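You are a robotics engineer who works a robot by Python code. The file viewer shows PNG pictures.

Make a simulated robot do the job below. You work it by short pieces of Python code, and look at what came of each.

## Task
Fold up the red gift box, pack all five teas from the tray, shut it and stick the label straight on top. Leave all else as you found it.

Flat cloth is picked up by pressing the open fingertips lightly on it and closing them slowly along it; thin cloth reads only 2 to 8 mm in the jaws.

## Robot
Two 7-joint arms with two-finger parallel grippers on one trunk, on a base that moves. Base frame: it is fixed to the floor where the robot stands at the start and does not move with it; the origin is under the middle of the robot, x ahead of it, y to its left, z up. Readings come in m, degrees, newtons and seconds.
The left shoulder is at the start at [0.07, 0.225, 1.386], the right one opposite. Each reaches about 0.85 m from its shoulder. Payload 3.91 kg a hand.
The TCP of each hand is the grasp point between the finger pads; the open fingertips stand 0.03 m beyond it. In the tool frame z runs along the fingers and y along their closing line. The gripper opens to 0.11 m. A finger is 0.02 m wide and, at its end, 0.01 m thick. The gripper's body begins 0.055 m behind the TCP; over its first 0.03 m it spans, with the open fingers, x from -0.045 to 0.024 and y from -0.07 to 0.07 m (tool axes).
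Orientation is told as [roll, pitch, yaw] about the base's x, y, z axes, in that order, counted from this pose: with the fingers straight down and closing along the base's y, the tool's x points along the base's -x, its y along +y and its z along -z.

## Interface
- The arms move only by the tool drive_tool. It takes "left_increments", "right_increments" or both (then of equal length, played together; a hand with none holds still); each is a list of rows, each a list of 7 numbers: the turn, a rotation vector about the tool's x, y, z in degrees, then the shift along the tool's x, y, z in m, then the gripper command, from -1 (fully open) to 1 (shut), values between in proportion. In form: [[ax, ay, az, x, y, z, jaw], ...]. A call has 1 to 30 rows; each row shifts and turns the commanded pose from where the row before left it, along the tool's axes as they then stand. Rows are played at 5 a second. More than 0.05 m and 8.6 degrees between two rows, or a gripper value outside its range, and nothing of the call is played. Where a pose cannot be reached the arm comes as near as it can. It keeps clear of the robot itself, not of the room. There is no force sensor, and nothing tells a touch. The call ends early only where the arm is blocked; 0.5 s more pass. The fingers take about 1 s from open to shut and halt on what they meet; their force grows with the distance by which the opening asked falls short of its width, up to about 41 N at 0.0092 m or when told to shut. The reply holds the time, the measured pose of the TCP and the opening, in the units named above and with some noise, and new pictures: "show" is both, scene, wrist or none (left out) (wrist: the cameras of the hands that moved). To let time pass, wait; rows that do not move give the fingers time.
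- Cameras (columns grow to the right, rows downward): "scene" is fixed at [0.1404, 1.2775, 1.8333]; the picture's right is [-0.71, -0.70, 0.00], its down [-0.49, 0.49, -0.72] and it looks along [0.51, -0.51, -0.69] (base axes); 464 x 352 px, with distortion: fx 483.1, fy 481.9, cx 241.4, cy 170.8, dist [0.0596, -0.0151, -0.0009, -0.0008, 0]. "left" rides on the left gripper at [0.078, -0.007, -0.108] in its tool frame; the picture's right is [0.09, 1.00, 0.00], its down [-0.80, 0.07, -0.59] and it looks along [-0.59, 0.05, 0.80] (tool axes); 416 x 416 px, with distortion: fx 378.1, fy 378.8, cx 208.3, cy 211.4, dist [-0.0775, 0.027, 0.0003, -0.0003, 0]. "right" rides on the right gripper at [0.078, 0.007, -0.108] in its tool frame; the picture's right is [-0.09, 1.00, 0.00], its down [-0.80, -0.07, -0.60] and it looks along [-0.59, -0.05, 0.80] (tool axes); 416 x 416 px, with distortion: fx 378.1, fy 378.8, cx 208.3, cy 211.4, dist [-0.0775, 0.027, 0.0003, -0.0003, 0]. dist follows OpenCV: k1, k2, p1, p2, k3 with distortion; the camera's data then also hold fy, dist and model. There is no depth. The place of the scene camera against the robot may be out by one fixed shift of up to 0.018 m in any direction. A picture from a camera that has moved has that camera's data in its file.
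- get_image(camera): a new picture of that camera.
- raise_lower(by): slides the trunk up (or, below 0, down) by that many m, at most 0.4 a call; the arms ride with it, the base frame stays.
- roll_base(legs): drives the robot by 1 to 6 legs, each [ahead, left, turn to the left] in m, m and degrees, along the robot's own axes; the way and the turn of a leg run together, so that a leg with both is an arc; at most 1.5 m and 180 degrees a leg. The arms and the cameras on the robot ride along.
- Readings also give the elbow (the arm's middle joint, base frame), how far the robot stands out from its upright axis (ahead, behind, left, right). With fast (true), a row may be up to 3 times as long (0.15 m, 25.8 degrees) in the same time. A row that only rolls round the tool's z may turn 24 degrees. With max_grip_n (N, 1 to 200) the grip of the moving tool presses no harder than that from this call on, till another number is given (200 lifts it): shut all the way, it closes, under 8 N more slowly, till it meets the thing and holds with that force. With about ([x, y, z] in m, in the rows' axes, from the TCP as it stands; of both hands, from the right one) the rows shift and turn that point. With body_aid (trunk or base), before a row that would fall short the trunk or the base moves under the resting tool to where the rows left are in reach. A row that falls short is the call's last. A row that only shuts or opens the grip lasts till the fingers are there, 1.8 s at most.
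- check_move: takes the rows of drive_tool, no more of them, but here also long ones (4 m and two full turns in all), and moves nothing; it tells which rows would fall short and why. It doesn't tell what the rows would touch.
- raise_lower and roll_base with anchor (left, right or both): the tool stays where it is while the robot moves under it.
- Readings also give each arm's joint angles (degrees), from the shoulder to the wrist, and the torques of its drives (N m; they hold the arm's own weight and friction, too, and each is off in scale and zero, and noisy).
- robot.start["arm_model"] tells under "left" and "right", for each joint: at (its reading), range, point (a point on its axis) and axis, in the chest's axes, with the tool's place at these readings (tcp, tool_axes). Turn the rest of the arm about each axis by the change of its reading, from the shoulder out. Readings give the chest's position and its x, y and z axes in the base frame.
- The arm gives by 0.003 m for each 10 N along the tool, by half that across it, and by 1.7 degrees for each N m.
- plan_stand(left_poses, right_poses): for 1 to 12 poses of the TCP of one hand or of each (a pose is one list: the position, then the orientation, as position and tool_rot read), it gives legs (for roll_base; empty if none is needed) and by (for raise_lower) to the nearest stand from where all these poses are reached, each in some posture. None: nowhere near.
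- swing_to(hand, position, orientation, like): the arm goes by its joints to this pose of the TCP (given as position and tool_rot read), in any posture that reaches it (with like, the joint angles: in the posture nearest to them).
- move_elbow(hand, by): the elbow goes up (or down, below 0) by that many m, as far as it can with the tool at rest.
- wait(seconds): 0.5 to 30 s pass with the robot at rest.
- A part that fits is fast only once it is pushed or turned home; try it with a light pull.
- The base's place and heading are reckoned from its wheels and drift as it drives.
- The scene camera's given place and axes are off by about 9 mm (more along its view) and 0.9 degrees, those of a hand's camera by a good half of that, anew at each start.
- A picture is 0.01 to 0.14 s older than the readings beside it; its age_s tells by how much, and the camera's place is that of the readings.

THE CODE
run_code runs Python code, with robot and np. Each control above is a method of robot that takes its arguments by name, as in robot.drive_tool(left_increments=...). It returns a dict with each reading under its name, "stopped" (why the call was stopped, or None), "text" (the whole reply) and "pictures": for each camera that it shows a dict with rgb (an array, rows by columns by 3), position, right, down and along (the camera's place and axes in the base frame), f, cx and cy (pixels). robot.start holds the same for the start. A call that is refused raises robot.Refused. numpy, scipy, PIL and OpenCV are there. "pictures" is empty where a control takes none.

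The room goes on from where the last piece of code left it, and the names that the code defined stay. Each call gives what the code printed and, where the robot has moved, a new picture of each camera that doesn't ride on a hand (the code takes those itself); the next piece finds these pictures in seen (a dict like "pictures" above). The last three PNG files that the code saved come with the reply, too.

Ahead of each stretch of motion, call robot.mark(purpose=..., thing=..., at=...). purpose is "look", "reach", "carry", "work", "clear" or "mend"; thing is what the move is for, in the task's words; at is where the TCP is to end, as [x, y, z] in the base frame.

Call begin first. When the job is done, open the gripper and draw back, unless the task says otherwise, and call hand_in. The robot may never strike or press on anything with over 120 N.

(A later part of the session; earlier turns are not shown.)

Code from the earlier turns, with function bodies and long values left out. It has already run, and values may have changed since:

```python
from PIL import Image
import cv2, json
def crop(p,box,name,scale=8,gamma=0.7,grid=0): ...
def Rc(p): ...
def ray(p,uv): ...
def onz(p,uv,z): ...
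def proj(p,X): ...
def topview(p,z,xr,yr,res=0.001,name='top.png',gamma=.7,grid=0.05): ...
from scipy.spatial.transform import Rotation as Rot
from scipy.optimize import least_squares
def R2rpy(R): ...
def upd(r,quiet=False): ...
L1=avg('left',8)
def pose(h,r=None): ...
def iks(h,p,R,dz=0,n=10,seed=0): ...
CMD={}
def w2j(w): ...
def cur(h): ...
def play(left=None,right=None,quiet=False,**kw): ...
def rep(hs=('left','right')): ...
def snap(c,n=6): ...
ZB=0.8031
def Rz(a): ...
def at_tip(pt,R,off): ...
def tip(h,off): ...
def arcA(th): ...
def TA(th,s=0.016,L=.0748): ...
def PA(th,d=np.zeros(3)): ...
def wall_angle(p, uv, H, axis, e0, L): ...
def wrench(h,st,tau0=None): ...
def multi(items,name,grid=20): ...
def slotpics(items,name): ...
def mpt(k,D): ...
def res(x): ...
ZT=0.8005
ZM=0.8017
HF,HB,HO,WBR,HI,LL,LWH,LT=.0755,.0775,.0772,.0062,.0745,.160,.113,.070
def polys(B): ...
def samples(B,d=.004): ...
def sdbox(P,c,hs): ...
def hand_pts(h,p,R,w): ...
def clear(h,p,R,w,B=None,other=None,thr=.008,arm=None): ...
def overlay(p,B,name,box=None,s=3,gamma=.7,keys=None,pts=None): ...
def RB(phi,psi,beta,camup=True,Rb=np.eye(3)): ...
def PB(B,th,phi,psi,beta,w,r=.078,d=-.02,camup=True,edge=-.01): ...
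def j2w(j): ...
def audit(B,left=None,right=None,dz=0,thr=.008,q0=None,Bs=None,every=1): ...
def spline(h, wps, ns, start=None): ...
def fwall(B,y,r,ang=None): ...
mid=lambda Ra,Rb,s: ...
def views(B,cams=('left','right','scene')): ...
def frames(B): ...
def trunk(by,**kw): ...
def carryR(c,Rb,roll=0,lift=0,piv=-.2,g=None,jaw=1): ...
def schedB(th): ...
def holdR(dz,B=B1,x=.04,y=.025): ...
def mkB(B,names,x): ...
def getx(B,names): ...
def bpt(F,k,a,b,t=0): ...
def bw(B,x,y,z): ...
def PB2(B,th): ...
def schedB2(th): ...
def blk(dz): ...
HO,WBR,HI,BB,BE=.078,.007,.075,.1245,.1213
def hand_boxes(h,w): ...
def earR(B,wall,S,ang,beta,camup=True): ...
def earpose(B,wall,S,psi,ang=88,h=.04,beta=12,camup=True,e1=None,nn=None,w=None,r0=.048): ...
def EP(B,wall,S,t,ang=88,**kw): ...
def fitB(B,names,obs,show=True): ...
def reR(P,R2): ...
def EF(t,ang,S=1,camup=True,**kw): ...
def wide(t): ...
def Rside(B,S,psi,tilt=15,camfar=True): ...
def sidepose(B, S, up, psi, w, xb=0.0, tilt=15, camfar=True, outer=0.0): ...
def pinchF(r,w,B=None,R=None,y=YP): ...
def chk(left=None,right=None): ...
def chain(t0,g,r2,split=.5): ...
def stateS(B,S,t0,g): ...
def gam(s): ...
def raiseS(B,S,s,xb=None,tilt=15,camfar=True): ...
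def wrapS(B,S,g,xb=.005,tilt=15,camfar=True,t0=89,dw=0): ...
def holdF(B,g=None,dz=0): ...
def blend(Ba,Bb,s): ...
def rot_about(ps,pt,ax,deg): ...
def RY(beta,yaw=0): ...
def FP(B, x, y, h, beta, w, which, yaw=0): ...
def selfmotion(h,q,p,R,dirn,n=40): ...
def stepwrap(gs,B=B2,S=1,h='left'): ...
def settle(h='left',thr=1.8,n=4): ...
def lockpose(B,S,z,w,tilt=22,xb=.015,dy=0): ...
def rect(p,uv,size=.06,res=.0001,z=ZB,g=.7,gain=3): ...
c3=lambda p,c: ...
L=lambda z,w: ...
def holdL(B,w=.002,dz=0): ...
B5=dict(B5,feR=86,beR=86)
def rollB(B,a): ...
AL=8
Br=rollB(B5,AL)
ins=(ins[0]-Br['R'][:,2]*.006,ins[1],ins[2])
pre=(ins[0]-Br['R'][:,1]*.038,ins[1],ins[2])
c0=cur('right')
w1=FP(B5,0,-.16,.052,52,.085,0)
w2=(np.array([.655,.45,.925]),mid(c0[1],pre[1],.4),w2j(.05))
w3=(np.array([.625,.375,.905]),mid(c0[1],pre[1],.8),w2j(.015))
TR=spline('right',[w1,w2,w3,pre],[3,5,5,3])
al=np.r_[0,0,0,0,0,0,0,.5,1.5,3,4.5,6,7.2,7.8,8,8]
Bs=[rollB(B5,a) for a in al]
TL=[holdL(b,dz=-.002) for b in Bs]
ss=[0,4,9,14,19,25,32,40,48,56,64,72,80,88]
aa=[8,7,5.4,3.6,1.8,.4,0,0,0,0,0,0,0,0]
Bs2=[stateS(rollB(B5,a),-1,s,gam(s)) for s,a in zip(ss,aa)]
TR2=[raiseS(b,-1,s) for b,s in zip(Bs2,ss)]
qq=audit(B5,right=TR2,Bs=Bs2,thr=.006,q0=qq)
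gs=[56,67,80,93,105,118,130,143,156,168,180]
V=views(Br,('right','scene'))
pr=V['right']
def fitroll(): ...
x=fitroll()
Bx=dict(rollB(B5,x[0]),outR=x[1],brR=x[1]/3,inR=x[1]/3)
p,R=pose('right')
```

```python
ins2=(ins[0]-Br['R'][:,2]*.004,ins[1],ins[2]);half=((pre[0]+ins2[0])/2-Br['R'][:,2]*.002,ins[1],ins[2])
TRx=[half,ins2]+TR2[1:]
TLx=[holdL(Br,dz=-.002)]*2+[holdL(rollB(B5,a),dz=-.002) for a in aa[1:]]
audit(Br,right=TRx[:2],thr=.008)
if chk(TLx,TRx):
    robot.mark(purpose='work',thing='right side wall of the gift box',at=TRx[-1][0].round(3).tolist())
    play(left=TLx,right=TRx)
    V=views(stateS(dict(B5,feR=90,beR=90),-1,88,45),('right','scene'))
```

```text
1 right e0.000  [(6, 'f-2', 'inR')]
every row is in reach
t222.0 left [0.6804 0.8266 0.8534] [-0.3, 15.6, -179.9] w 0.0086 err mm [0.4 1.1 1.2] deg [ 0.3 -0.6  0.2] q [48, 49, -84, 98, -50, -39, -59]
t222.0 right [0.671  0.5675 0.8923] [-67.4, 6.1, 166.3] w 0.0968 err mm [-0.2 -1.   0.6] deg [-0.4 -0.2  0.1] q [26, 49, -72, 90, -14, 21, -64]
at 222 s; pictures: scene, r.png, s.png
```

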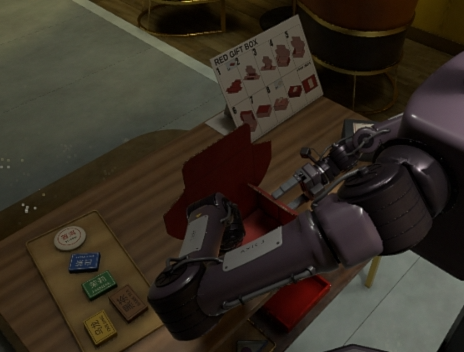

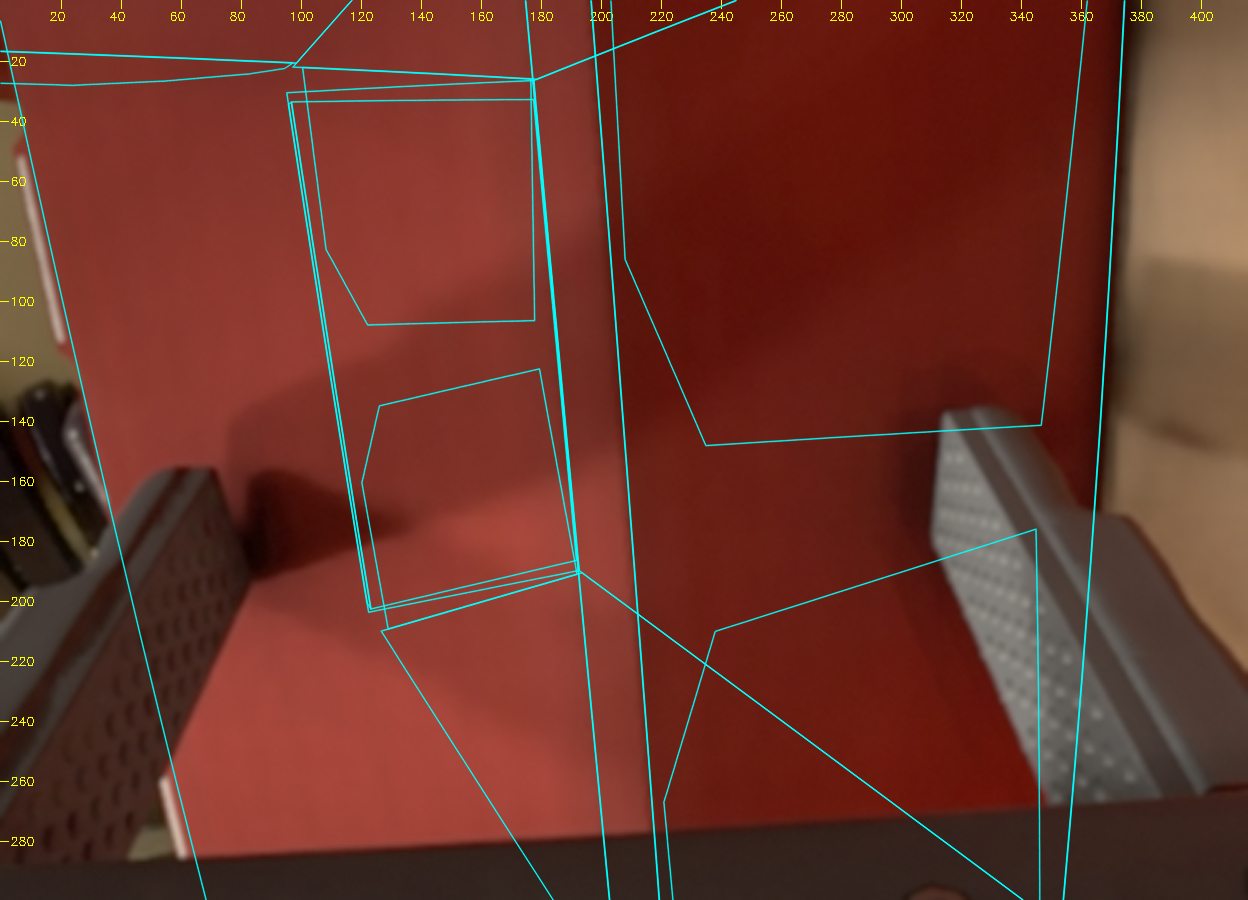

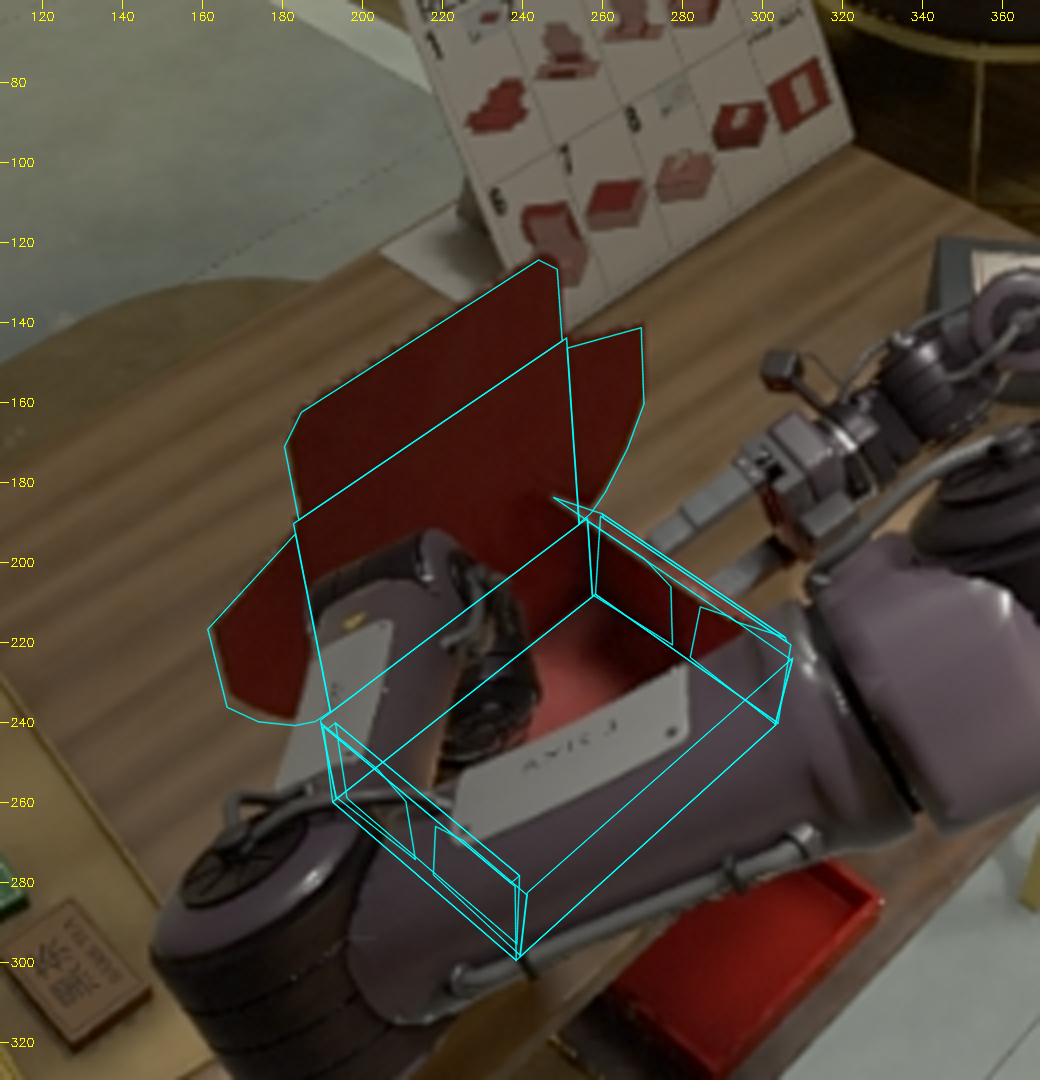

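```python
B5=dict(B5,feR=90,beR=90)
robot.mark(purpose='work',thing='right inner wall of the gift box',at=wrapS(B5,-1,180)[0].round(3).tolist())
ex=stepwrap([56,67,79,91,102,112],B5,-1,'right');ez=(pose('right')[0]-CMD['right'][0])[2]
print(ex,ez)
g_now=112
if ex<1.8 and ez<.006:
    ex=stepwrap([123,134,145,155,164,171],B5,-1,'right');g_now=171
V=views(stateS(B5,-1,89,g_now),('right','scene'))
```

```text
t223.7 right [0.6716 0.5914 0.8763] [-32.4, 13.1, 172.3] w 0.0671 err mm [0.4 0.1 3.8] deg [-0.3 -0.3  0.3] q [38, 42, -77, 99, -32, -23, -60]
   g 112 w excess mm 0.2
0.17655703769968445 0.0037995675426262254
t225.4 right [0.6703 0.5864 0.8572] [-4.1, 15.1, 178.9] w 0.0228 err mm [-0.9  1.   3.2] deg [ 0.4 -0.1 -0. ] q [44, 26, -79, 91, -59, -50, -46]
   g 171 w excess mm 4.7
at 225 s; pictures: scene, r.png, s.png
```

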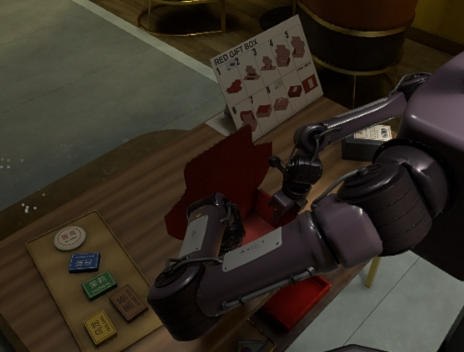

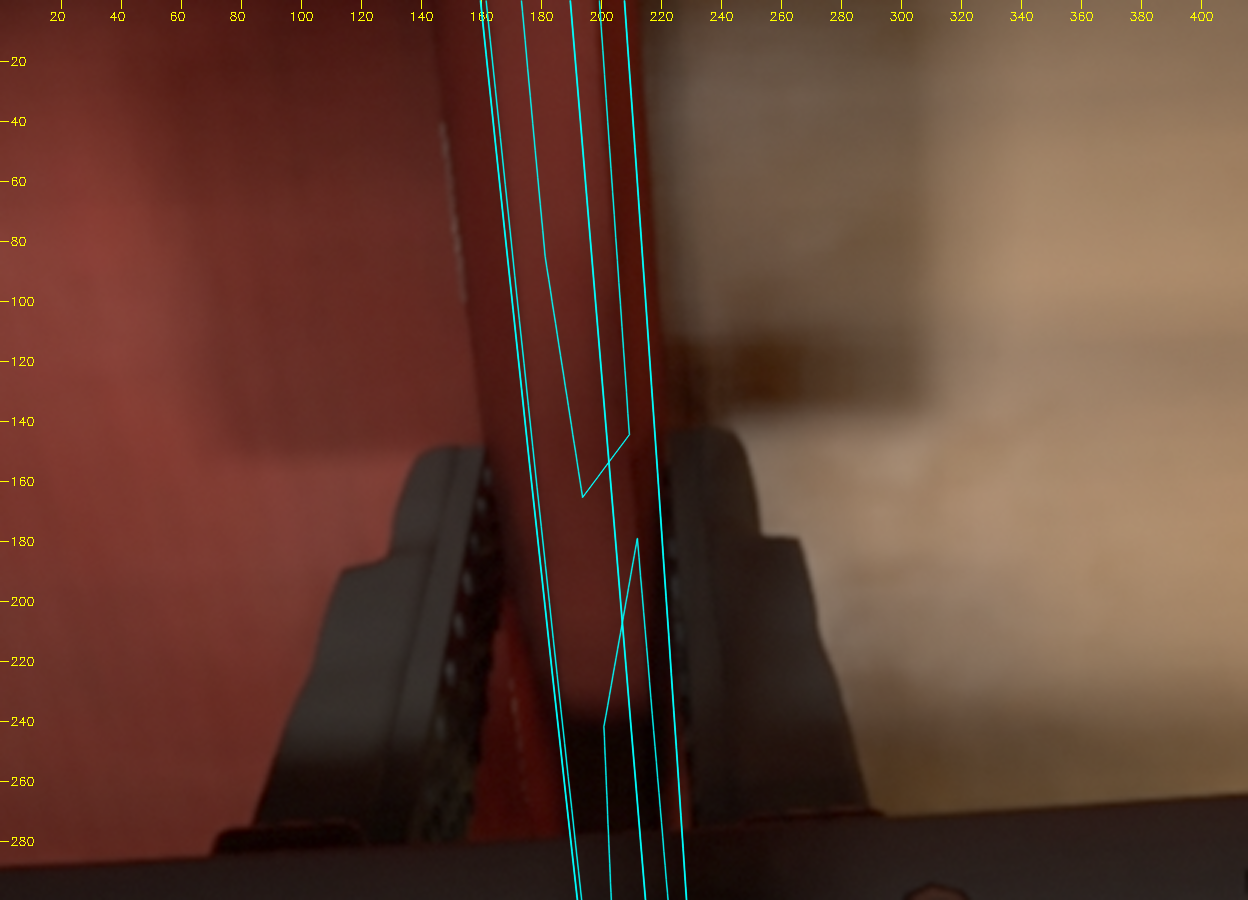

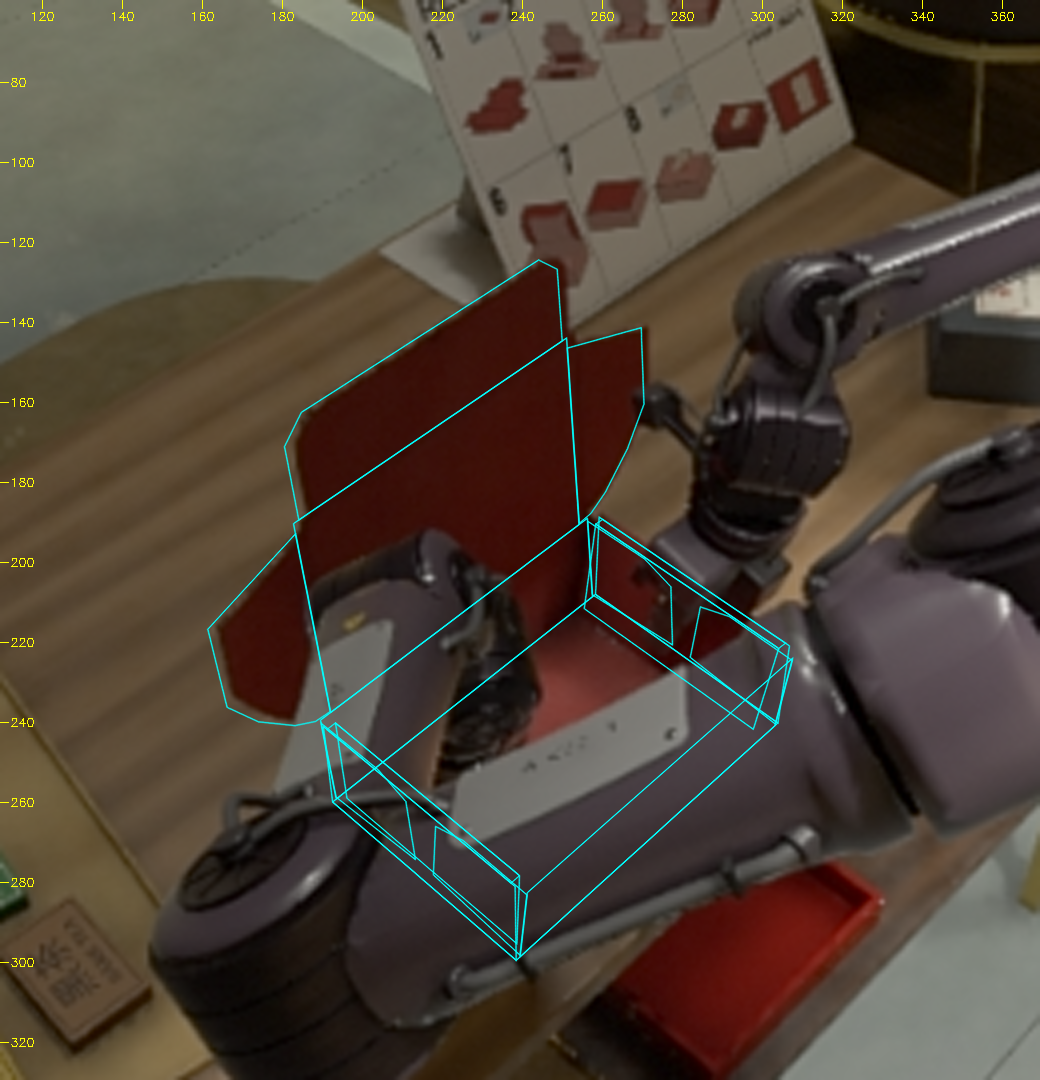

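```python
Lr=lambda z,w,t=22,xb=.012,dy=.001:lockpose(B5,-1,z,w,t,xb,dy)
W=[Lr(.052,.012,17,.002,-.002),Lr(.050,.006,20,.007),Lr(.046,.005),Lr(.042,.005),Lr(.036,.005),Lr(.031,.0082),Lr(.028,.0082),Lr(.028,.0082)]
play(right=W)
pa=snap('right',4)
upd(robot.wait(seconds=2.5),True);rep()
pb=snap('right',4)
multi([(pa,(130,0,270,280),4,.7),(pb,(130,0,270,280),4,.7)],'r.png')
```

```text
t227.4 right [0.6848 0.5834 0.8407] [-0.3, 21.0, -179.2] w 0.0102 err mm [-1.2  1.3 11. ] deg [0.3 1.  0.9] q [46, 25, -86, 88, -49, -54, -51]
t229.9 left [0.681  0.8291 0.8543] [-0.4, 15.3, -178.4] w 0.0087 err mm [1.  3.6 2.1] deg [ 0.4 -0.3  1.7] q [48, 49, -84, 97, -51, -39, -57]
t229.9 right [0.6847 0.5834 0.8403] [-0.3, 20.8, -179.2] w 0.0101 err mm [-1.3  1.3 10.6] deg [0.3 1.2 0.9] q [46, 25, -85, 88, -49, -54, -51]
at 230 s; pictures: scene, r.png
```

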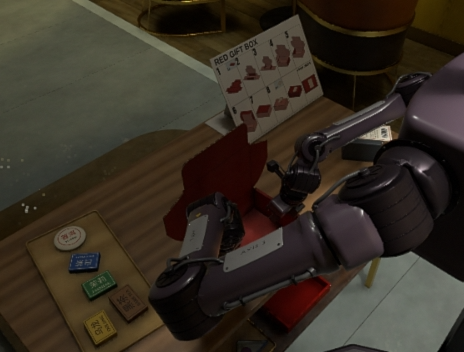

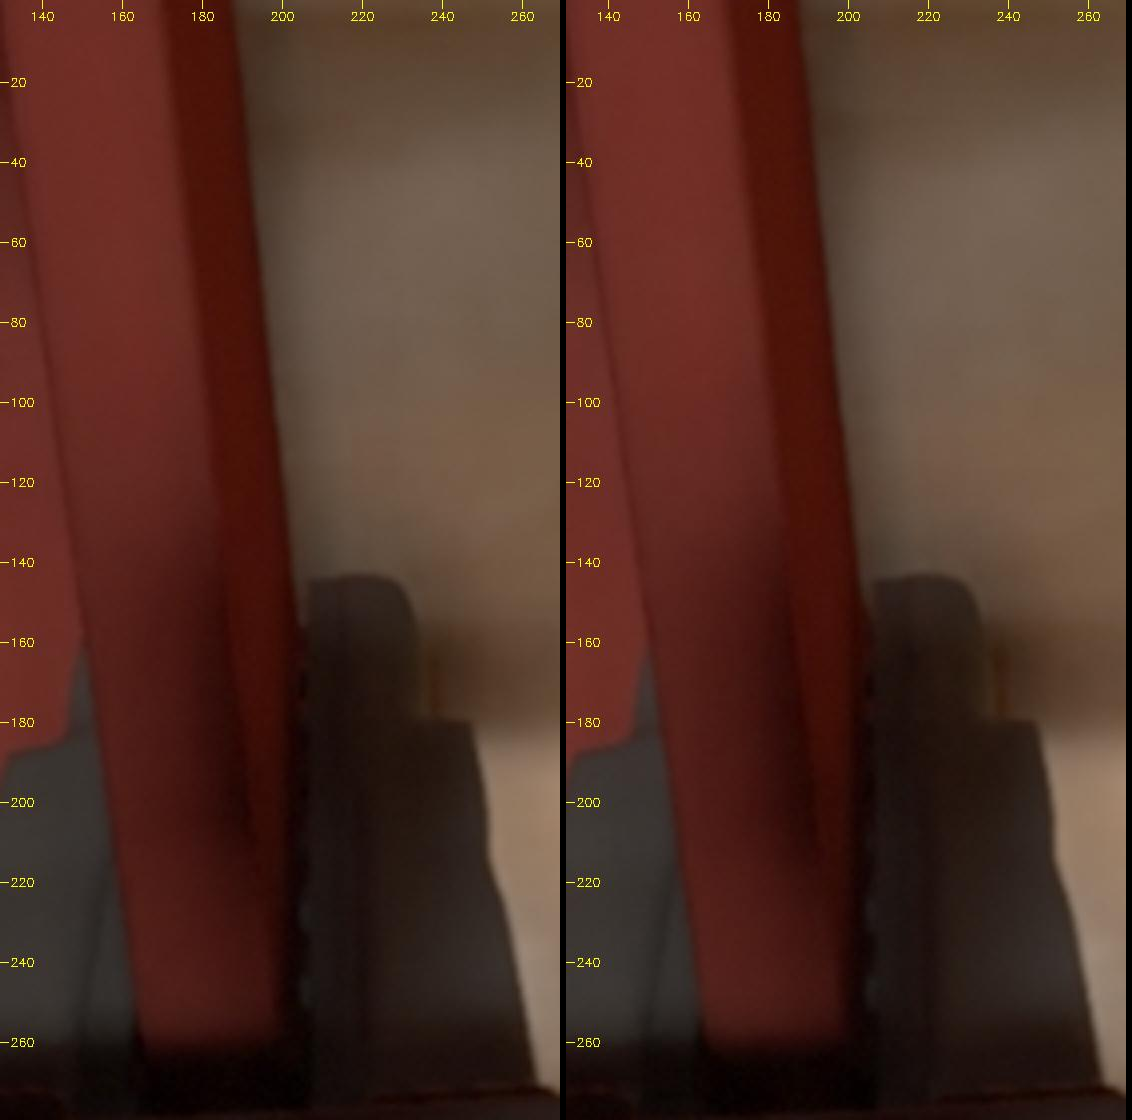

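```python
W=[Lr(.030,.022),Lr(.036,.026),Lr(.046,.03,21,.011,.002),Lr(.058,.034,18,.008,.002)]
play(right=W);rep(['left'])
B6=stateS(B5,-1,90,180)
V=views(B6,('right','scene'))
```

```text
t231.8 right [0.6825 0.5804 0.8602] [0.1, 18.1, -179.9] w 0.034 err mm [ 0.5 -0.7  0.5] deg [-0.1 -0.1  0.1] q [45, 25, -80, 90, -60, -54, -46]
t231.8 left [0.6793 0.8263 0.8539] [-0.1, 15.3, -179.7] w 0.0086 err mm [-0.7  0.8  1.7] deg [ 0.1 -0.3  0.3] q [48, 49, -84, 98, -50, -39, -58]
at 232 s; pictures: scene, r.png, s.png
```

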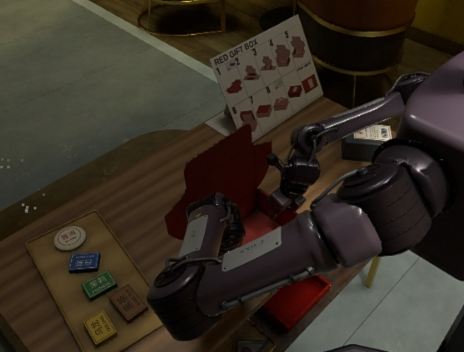

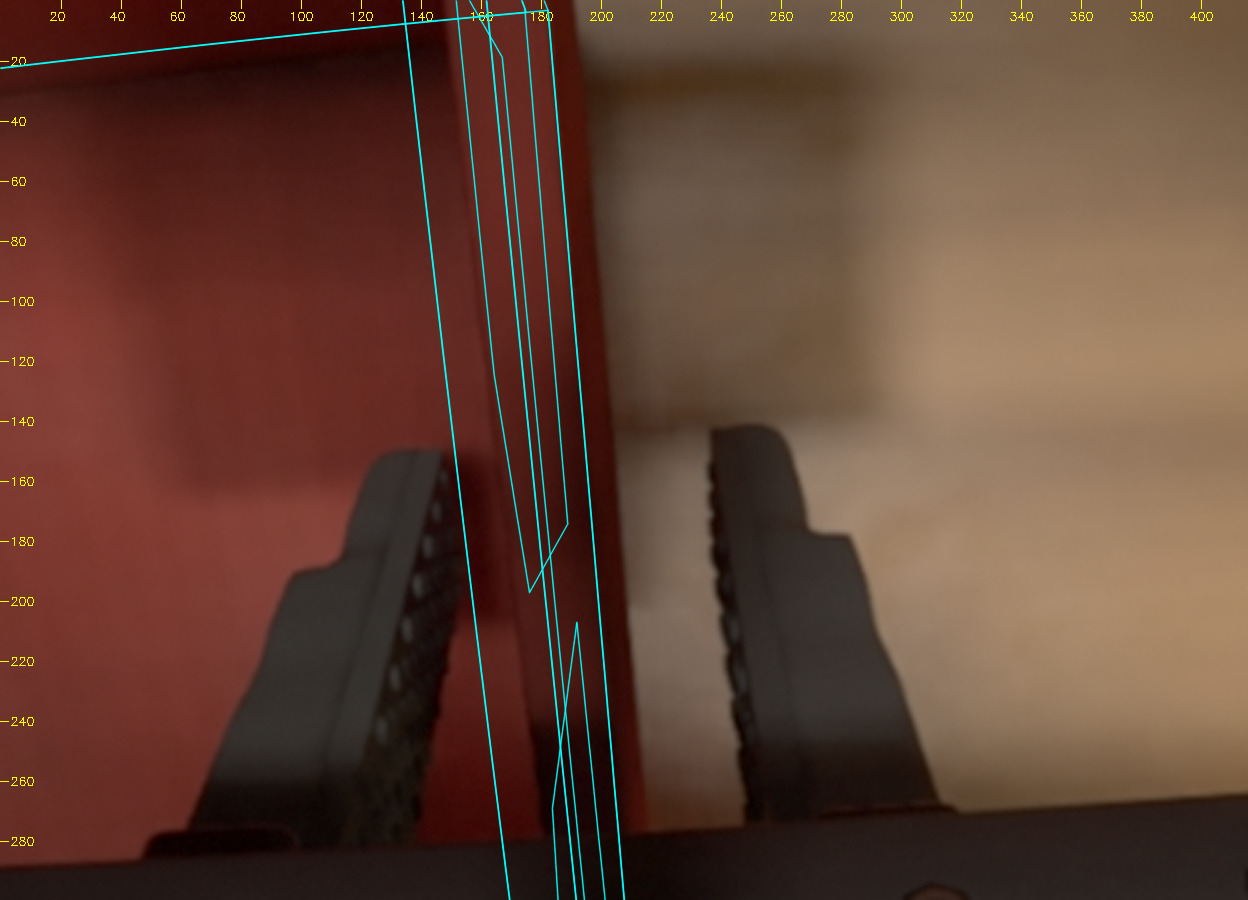

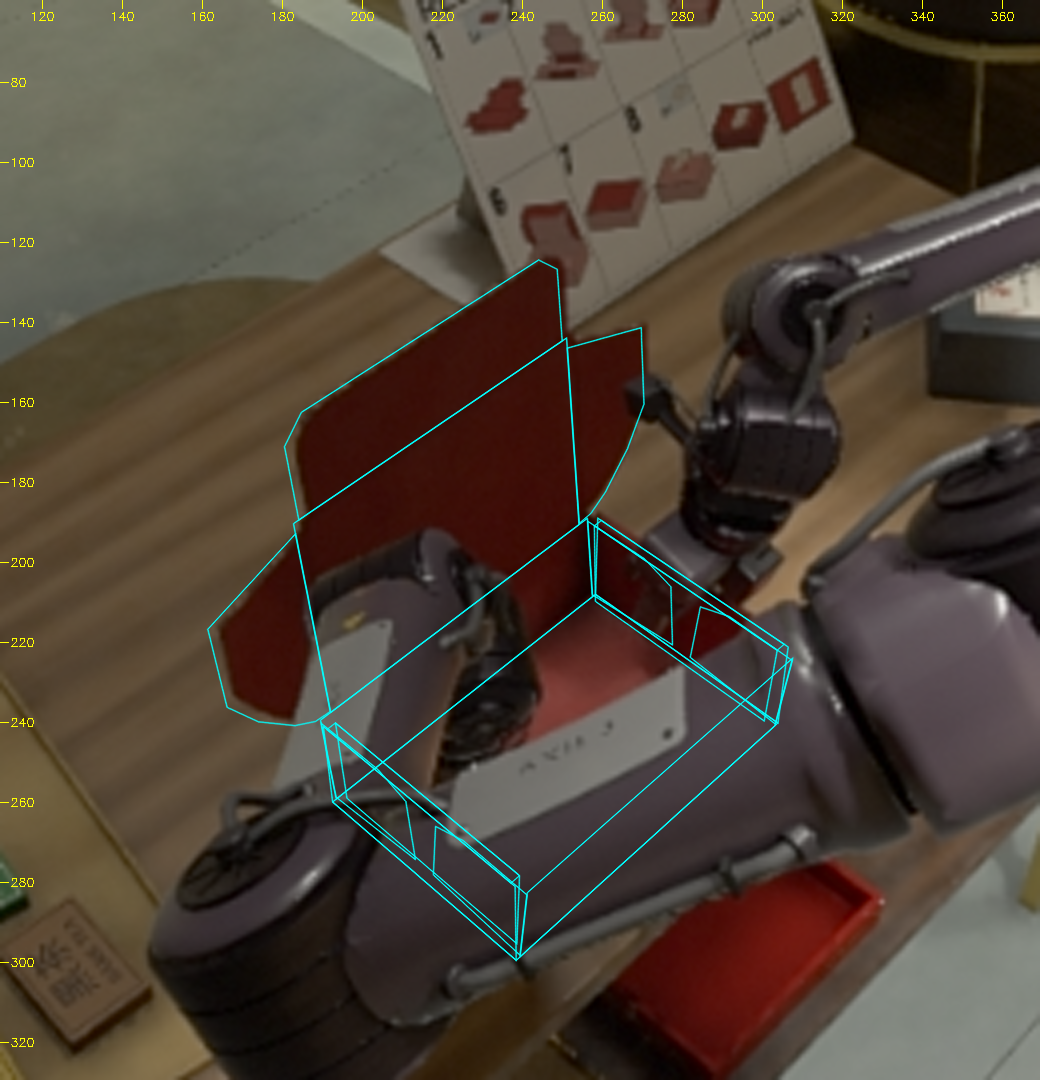

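```python
ps=snap('scene',10)
crop(ps,(40,215,160,352),'z.png',8,.7,10)
topview(ps,ZT+.025,(.66,1.12),(.92,1.18),.0005,'top.png')
pL1=c3(L1,'left');crop(pL1,(0,100,260,290),'l.png',4,.7,20);print(L1['position'])
```

```text
[0.5228 1.1376 1.1309]
at 232 s; pictures: z.png, top.png, l.png
```

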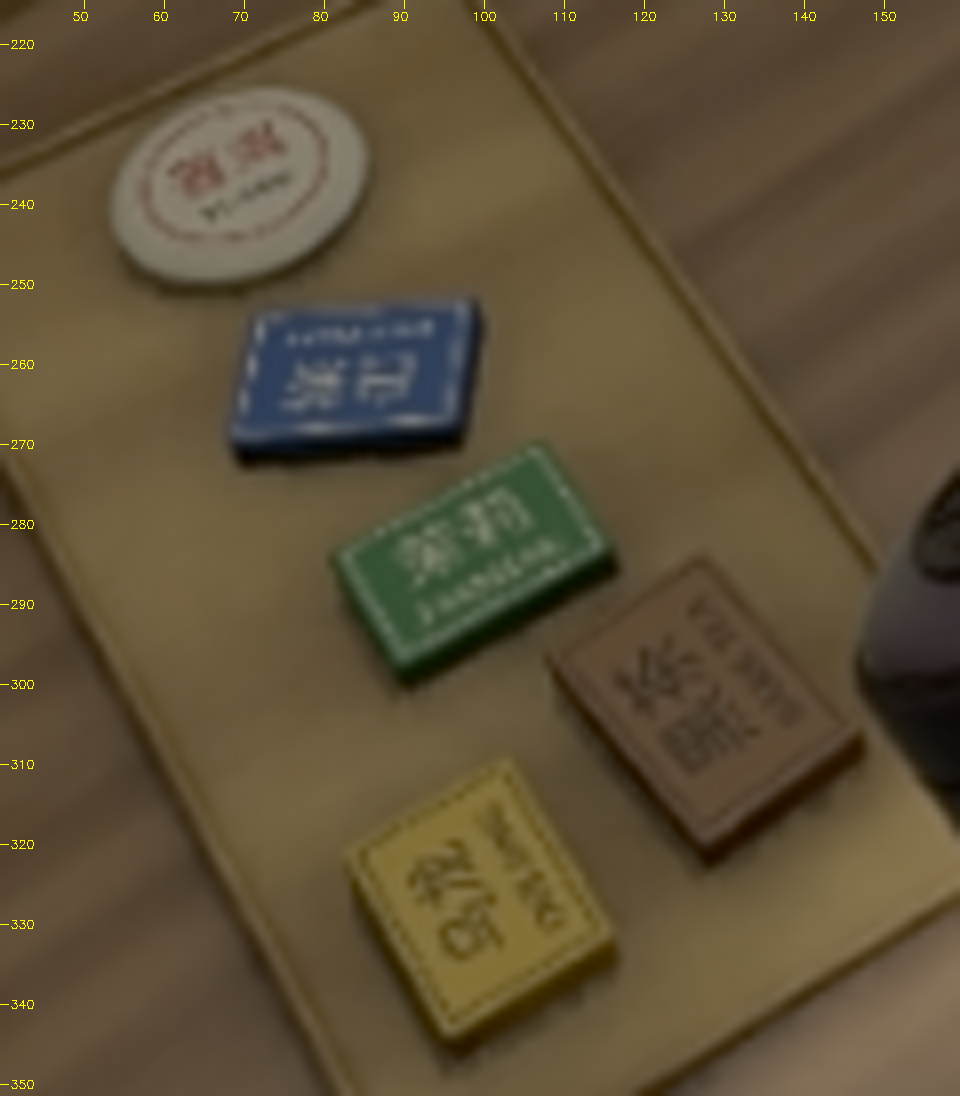

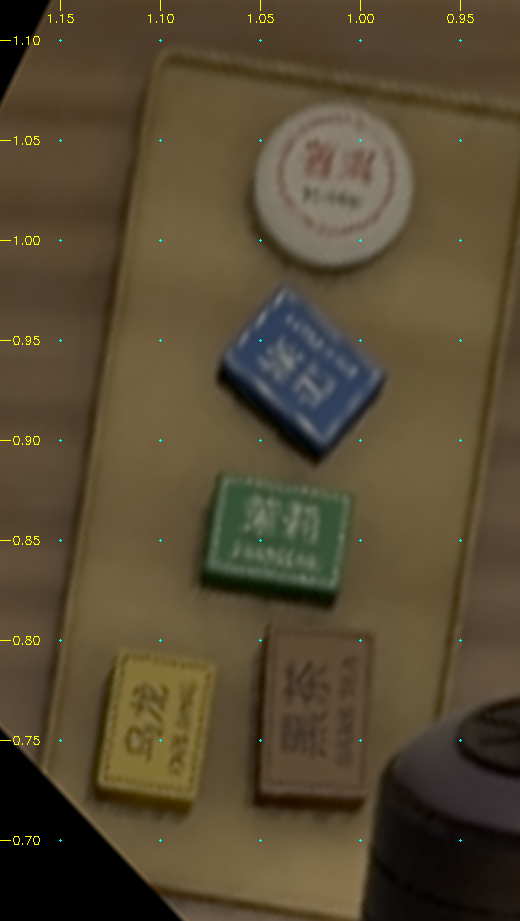

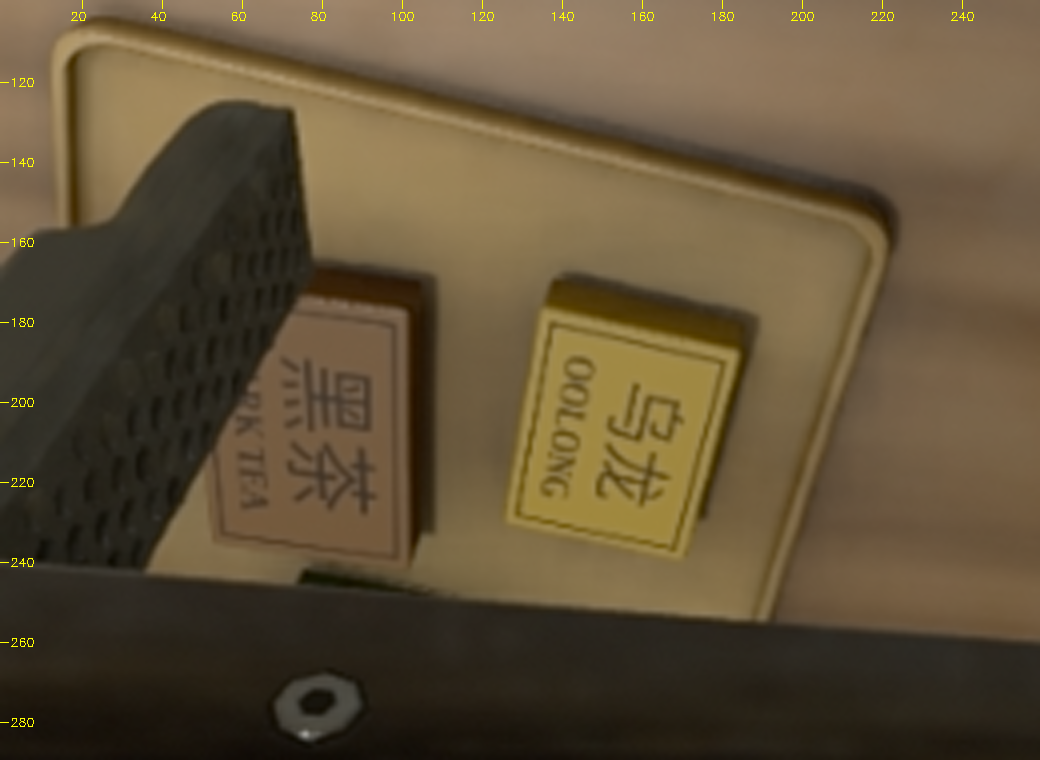

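```python
ZTR=ZT+.003
def teapts(t):
    x,y,yaw,a,b,h=t;Q=Rz(yaw)
    return np.array([np.array([x,y,ZTR+hh])+Q@np.array([sa*a/2,sb*b/2,0]) for hh in(h,0) for sa,sb in((1,-1),(1,1),(-1,1),(-1,-1))])
def fittea(t0,obs,fix=()):
    t0=np.array(t0,float);sc=np.array([1e3,1e3,1,1e3,1e3,1e3])
    def res(x):
        P=teapts(x/sc);r=[]
        for p,i,uv in obs: r+=list(proj(p,P[i])-uv)
        return np.r_[r,(x-t0*sc)*np.array([10 if k in fix else .01 for k in range(6)])]
    s=least_squares(res,t0*sc);print((s.x).round(1),'res',np.abs(s.fun[:-6]).max().round(1));return s.x/sc
TEA={}
TEA['yellow']=fittea([.757,1.10,-8,.07,.048,.018],[(ps,0,(102.6,309.1)),(ps,1,(83,321)),(ps,2,(95.6,344)),(ps,3,(116.3,331)),(ps,6,(96.8,346.5)),(ps,7,(116.8,334.3))])
TEA['brown']=fittea([.765,1.02,-3,.085,.053,.018],[(ps,0,(126.8,283.6)),(ps,1,(107.9,295.8)),(ps,2,(127.1,320.1)),(ps,3,(147.3,305.4)),(ps,6,(127.9,322.8)),(ps,7,(147.8,308.5))])
TEA['green']=fittea([.853,1.04,-8,.05,.068,.018],[(ps,0,(107.1,269.5)),(ps,1,(81,284)),(ps,2,(89.3,298)),(ps,3,(116.1,282.8)),(ps,6,(90.5,300.8)),(ps,7,(116.8,286))])
TEA['blue']=fittea([.938,1.03,-43,.05,.068,.018],[(ps,0,(98.8,251.5)),(ps,1,(71.3,253.4)),(ps,2,(68.1,269.6)),(ps,3,(96.4,267.8)),(ps,6,(69.5,272.8)),(ps,7,(97.5,270.5))])
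print('L1 yellow');fittea([.757,1.10,-8,.07,.048,.018],[(pL1,0,(125.5,229.5)),(pL1,1,(170,238.3)),(pL1,2,(184.5,186.3)),(pL1,3,(134,175.7)),(pL1,6,(185.5,179)),(pL1,7,(137,169))])
E=onz(ps,np.array([(53.3,240),(85.5,234),(72,224.8),(66,249.3),(56,232),(58,247.5),(79,245),(82,227.7)]),ZTR+.012)
A_=np.c_[2*E[:,:2],np.ones(len(E))];s_=np.linalg.lstsq(A_,(E[:,:2]**2).sum(1),rcond=None)[0];print('white',s_[:2],2*np.sqrt(s_[2]+s_[:2]@s_[:2]))
def RT(tilt,yaw,camfar=True):
    g=np.radians(tilt);z=np.array([np.sin(g),0,-np.cos(g)]);x=np.array([np.cos(g),0,np.sin(g)])*(1 if camfar else -1)
    return Rz(yaw)@np.c_[x,np.cross(z,x),z]
for dz in (0,-.1,-.2):
    for tilt in (10,20,30,40,50):
        R=RT(tilt,10);p=np.array([1.03,1.013,.81])-R@[0,0,.02]
        o=iks('left',p,R,dz=dz,n=5)
        print(dz,tilt,(o[0][0].round().astype(int).tolist(),round(o[0][1])) if o else None)
```

```text
[ 763.8 1100.    -8.9   68.7   48.2   12.8] res 0.3
[ 771.2 1019.    -3.2   84.1   53.3   12.4] res 0.6
[ 860.4 1038.4   -8.9   48.4   68.    12.9] res 0.2
[ 944.4 1025.8  -40.8   49.5   68.3   13.2] res 0.3
L1 yellow
[ 759.9 1105.3   -8.5   69.9   49.8   13.6] res 0.5
white [1.03858572 1.00984595] 0.08201319299648126
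0 10 None
0 20 None
0 30 None
0 40 None
0 50 None
-0.1 10 None
-0.1 20 None
-0.1 30 None
-0.1 40 None
-0.1 50 ([60, 3, 73, 17, 11, -15, 109], 15)
-0.2 10 None
-0.2 20 None
-0.2 30 ([70, 8, 24, 11, 21, -48, 148], 9)
-0.2 40 ([68, 29, -59, 31, -38, -22, -105], 29)
-0.2 50 ([59, 36, -59, 47, -25, -24, -104], 45)
at 232 s; pictures: none, as the robot has not moved
```

```python
B6=dict(B6,c=np.array([.673,.7030,ZM]),R=Rz(.3))
TEA['yellow'][:2]=[.762,1.1025];TEA['white']=np.array([1.0386,1.0098,0,.082,.082,.016])
# name: (tilt, tilt direction at the pick, grip width, place x, y, z of support in the box frame)
PLAN={'brown':(23,-3.2,.0533,.031,.046,0),'yellow':(8,-8.7,.049,-.031,-.046,0),'green':(8,-8.9,.068,-.042,.046,0),'blue':(28,49.2,.0495,.041,-.038,0),'white':(38,10,.082,.028,.002,.013)}
def grip(xy,zs,tilt,yaw,w,hmid=.0065,gap=.0025):
    # lowest finger corner 'gap' above the support; middle of the pad's chord at the thing's mid height over xy
    R=RT(tilt,yaw);t=np.radians(tilt);d=Rz(yaw)[:,0];hh=hmid-gap
    chord=(min(hh/np.tan(t),.02*np.cos(t))-hh*np.tan(t))/2
    low=np.array([xy[0],xy[1],zs+gap])-d*chord
    return (low-R@np.array([-.01,0,.03]),R,w2j(w))
def pickpose(n,w=None):
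    t,yw,gw,*_=PLAN[n];return grip(TEA[n][:2],ZTR,t,yw,gw+.018 if w is None else w)
def placepose(n,w=None,B=None):
    B=B or B6;t,yw,gw,x,y,z=PLAN[n];yb=np.degrees(np.arctan2(B['R'][1,0],B['R'][0,0]))
    return grip(bw(B,x,y,0)[:2],ZB+z,t,yb,gw+.012 if w is None else w)
for n in PLAN:
    for nm,ps_ in(('pick',pickpose(n)),('place',placepose(n))):
        o=[x for x in iks('left',ps_[0],ps_[1],dz=-.2,n=6) if x[0][2]<0]
        print(n,nm,ps_[0].round(3),(o[0][0].round().astype(int).tolist(),round(o[0][1]),o[0][2].round(2)) if o else None, clear('left',ps_[0],ps_[1],j2w(ps_[2]),B6,thr=.012) if nm=='place' else '')
```

```text
brown pick [0.765 1.019 0.838] ([59, 74, -66, 97, -62, -15, -78], 22, array([0.4 , 1.13, 1.11])) 
brown place [0.697 0.749 0.837] ([92, 40, -106, 118, -70, -28, -15], 14, array([0.55, 1.02, 1.16])) [(3, 'f+', 'floor'), (3, 'f-', 'floor'), (4, 'palm', 'brL'), (4, 'palm', 'inL'), (5, 'f+', 'table'), (5, 'f-', 'table'), (11, 'palm', 'outL'), (12, 'palm', 'feL')]
yellow pick [0.758 1.103 0.837] ([87, 67, -97, 74, -72, 2, -93], 12, array([0.44, 1.11, 1.15])) 
yellow place [0.638 0.657 0.837] ([103, 17, -114, 113, -67, -5, 3], 17, array([0.59, 0.92, 1.21])) [(3, 'f+', 'floor'), (3, 'f-', 'floor'), (5, 'f+', 'table'), (5, 'f-', 'table'), (7, 'block', 'front'), (9, 'palm', 'brR'), (9, 'palm', 'inR')]
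green pick [0.857 1.039 0.837] ([89, 44, -103, 50, -71, 9, -91], 13, array([0.54, 1.04, 1.15])) 
green place [0.627 0.749 0.837] ([101, 38, -114, 123, -70, -10, -7], 14, array([0.55, 1.02, 1.19])) [(3, 'f+', 'floor'), (3, 'f-', 'floor'), (5, 'f+', 'table'), (5, 'f-', 'table'), (8, 'block', 'front'), (9, 'palm', 'brL'), (9, 'palm', 'inL')]
blue pick [0.939 1.02  0.837] ([59, 28, -32, 44, -55, -66, -73], 29, array([0.55, 0.98, 1.03])) 
blue place [0.706 0.665 0.837] ([9, 5, -27, 114, -41, -96, -112], 19, array([0.37, 0.86, 0.86])) [(3, 'f+', 'floor'), (3, 'f-', 'floor'), (5, 'f+', 'table'), (5, 'f-', 'table')]
white pick [1.027 1.008 0.836] ([72, 23, -54, 19, -40, -23, -113], 17, array([0.58, 0.95, 1.08])) 
white place [0.689 0.705 0.848] ([8, 23, -32, 125, -44, -87, -98], 19, array([0.37, 0.95, 0.88])) []
at 232 s; pictures: none, as the robot has not moved
```

```python
for dz in (0,-.08,-.15):
    print('dz',dz)
    for n in PLAN:
        s=''
        for nm,ps_ in(('pick',pickpose(n)),('place',placepose(n))):
            o=[x for x in iks('left',ps_[0],ps_[1],dz=dz,n=5) if x[0][2]<0]
            s+=' %s %s'%(nm,(o[0][0].round().astype(int).tolist(),round(o[0][1])) if o else None)
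        print('  ',n,s)
for dz in(-.12,-.15,-.18):
  for t in (38,42,46):
    p=grip(TEA['white'][:2],ZTR,t,12,.1);o=iks('left',p[0],p[1],dz=dz,n=4);print(dz,t,(o[0][0].round().astype(int).tolist(),round(o[0][1])) if o else None)
```

```text
dz 0
   brown  pick ([36, 58, -64, 73, -36, -17, -97], 48) place ([11, 31, -46, 95, -26, -61, -105], 49)
   yellow  pick ([55, 50, -81, 46, -53, 0, -106], 31) place ([4, 9, -35, 91, -35, -80, -110], 32)
   green  pick ([66, 20, -136, 14, -34, 38, -72], 11) place ([-3, 16, -21, 98, -51, -76, -106], 33)
   blue  pick None place ([31, 26, -73, 88, -22, -62, -87], 49)
   white  pick None place ([22, 35, -76, 98, 16, -59, -115], 46)
dz -0.08
   brown  pick ([39, 65, -60, 86, -47, -19, -90], 37) place ([6, 24, -28, 106, -49, -73, -99], 35)
   yellow  pick ([62, 60, -82, 62, -61, -3, -100], 23) place ([-1, 0, -24, 103, -43, -96, -115], 19)
   green  pick ([72, 34, -93, 31, -63, 5, -102], 21) place ([-11, -2, -6, 111, -49, -95, -126], 20)
   blue  pick ([54, 21, -36, 29, -28, -54, -92], 27) place ([16, 23, -50, 102, -20, -76, -107], 39)
   white  pick None place ([32, 41, -77, 112, -10, -69, -91], 32)
dz -0.15
   brown  pick ([48, 71, -61, 93, -56, -17, -82], 28) place ([8, 16, -42, 112, 69, -92, 155], 15)
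   yellow  pick ([75, 65, -89, 70, -68, -1, -95], 16) place ([91, 18, -112, 108, -68, -13, -2], 16)
   green  pick ([81, 41, -97, 45, -68, 5, -95], 16) place ([87, 39, -109, 118, -70, -19, -13], 14)
   blue  pick ([56, 27, -35, 40, -45, -61, -79], 38) place ([12, 14, -34, 109, -46, -87, -99], 28)
   white  pick ([67, 15, -19, 8, -20, -32, -152], 6) place ([23, 36, -52, 119, -44, -77, -77], 25)
-0.12 38 None
-0.12 42 ([63, 9, 22, 7, 8, -27, 161], 5)
-0.12 46 ([64, 2, 68, 17, 20, -17, 112], 15)
-0.15 38 ([67, 7, 34, 9, 20, -32, 144], 7)
-0.15 42 ([67, 1, 63, 20, 28, -23, 114], 18)
-0.15 46 ([63, 27, -62, 29, -25, -19, -105], 27)
-0.18 38 ([70, 2, 53, 17, 33, -29, 120], 15)
-0.18 42 ([67, 26, -60, 28, -34, -22, -105], 26)
-0.18 46 ([63, 30, -60, 36, -29, -23, -103], 34)
at 232 s; pictures: none, as the robot has not moved
```

```python
PLAN={'brown':(8,-3.2,.0533,-.024,.042,0),'yellow':(8,-8.7,.049,-.031,-.042,0),'green':(23,-8.9,.068,.050,.041,0),'blue':(27,49.2,.0495,.041,-.042,0),'white':(41,12,.082,.028,0,.013)}
up=lambda ps_,dz,w=None:(ps_[0]+[0,0,dz],ps_[1],ps_[2] if w is None else w2j(w))
def lidpt(B,v,y,n=0):
    o,u,vv,nn,_=frames(B)['lid'];return o+u*v+vv*y+nn*n
def RYs(B,S,beta):
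    # hand pointing at the box from side S, closing across the lid, camera below
    b=np.radians(beta);o,u,v,n,_=frames(B)['lid'];z=-S*v*np.cos(b)-u*np.sin(b);x=S*v*np.sin(b)-u*np.cos(b)
    return np.c_[x,np.cross(z,x),z]
def FL(B,S,E,N,w,beta=20,v=.095):
    # leading edge of the front finger's pad: E outward from the flap crease, N ahead of the lid
    R=RYs(B,S,beta);o,u,vv,n,_=frames(B)['lid'];P=lidpt(B,v,S*(LWH+E),N-w/2)
    return (P-R@np.array([-.01,0,.03]),R,w2j(w))
park=FL(B6,-1,.095,-.022,.012)
cR=cur('right');print(park[0].round(3),np.round(R2rpy(park[1])),np.degrees(Rot.from_matrix(cR[1].T@park[1]).magnitude()))
TR=spline('right',[up(cR,.062),(np.array([.69,.50,.955]),mid(cR[1],park[1],.3),w2j(.025)),(np.array([.76,.455,.975]),mid(cR[1],park[1],.72),w2j(.015)),park],[2,5,6,4])
cL=cur('left');hov=up(pickpose('brown'),.075)
TL=[(cL[0],cL[1],w2j(.024))]+spline('left',[(cL[0]+[0,.003,.068],cL[1],w2j(.03)),(np.array([.685,.915,.94]),mid(cL[1],hov[1],.5),w2j(.06)),hov],[3,3,5],start=(cL[0],cL[1],w2j(.024)))
TR=[TR[0]]+TR if False else TR
print(audit(B6,left=TL,right=TR,thr=.009));print(chk(TL,TR))
```

```text
[0.8   0.464 0.97 ] [ 14. -69.  77.] 121.56516658678522
0 left e0.000  [(6, 'f+', 'inL'), (6, 'f+2', 'brL'), (6, 'f+2', 'inL'), (9, 'f-', 'outL'), (9, 'f-2', 'brL'), (9, 'f-2', 'outL')]
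1 left e0.000  [(6, 'f+', 'inL'), (6, 'f+2', 'brL'), (6, 'f+2', 'inL'), (7, 'f+', 'brL')]
1 right e0.000 [50, 24, -76, 95, -78, -52, -30] []
2 left e0.000  [(6, 'f+', 'brL'), (6, 'f+', 'inL')]
2 right e0.000 [54, 26, -78, 97, -78, -44, -24] []
3 right e0.000 [57, 31, -79, 98, -76, -35, -21] []
{'left': array([ 61.94187288,  56.16708948, -81.89373982,  71.15272567,
       -62.15730006, -10.32576977, -83.21037661]), 'right': array([ 59.50455339,  36.43044559, -82.14773439,  47.32101369,
       -54.87571086,  59.2212113 ,  16.29322334])}
every row is in reach
True
at 232 s; pictures: scene
```

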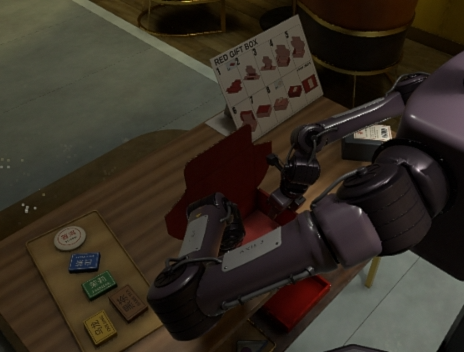

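```python
robot.mark(purpose='reach',thing='brown tea (dark tea)',at=pickpose('brown')[0].round(3).tolist())
play(left=TL,right=[cR]+TR)
def teaover(p,name,names=None,box=None,s=3):
    H,W=p['rgb'].shape[:2];box=box or (0,0,416,300)
    im=overlay(p,None,None,box,s)
    for n,t in TEA.items():
        if names and n not in names: continue
        if n=='white': P=np.array([[t[0]+t[3]/2*np.cos(a),t[1]+t[3]/2*np.sin(a),ZTR+t[5]*.55] for a in np.linspace(0,2*np.pi,40)])
        else: P=teapts(t)[:4]
        if ((P-p['position'])@Rc(p))[:,2].min()<.03: continue
        uv=(proj(p,P)-box[:2]+.5)*s
        if np.abs(uv).max()<5000: cv2.polylines(im,[np.round(uv*8).astype(np.int32)],True,(0,255,255),1,cv2.LINE_AA,3)
    Image.fromarray(im).save(name)
H1=snap('left',5);teaover(H1,'l.png');V=views(B6,('right','scene'))
```

```text
t237.4 left [0.7672 1.02   0.9132] [-0.2, 7.9, 176.9] w 0.0707 err mm [-0.1  0.8  1.1] deg [0.2 0.1 0.1] q [59, 57, -77, 73, -64, -13, -84]
t237.4 right [0.7979 0.4658 0.9708] [14.4, -69.4, 76.9] w 0.0117 err mm [-2.   1.7  0.5] deg [-0.   0.   0.1] q [57, 34, -74, 42, -68, 55, 5]
at 237 s; pictures: scene, l.png, r.png, s.png
```

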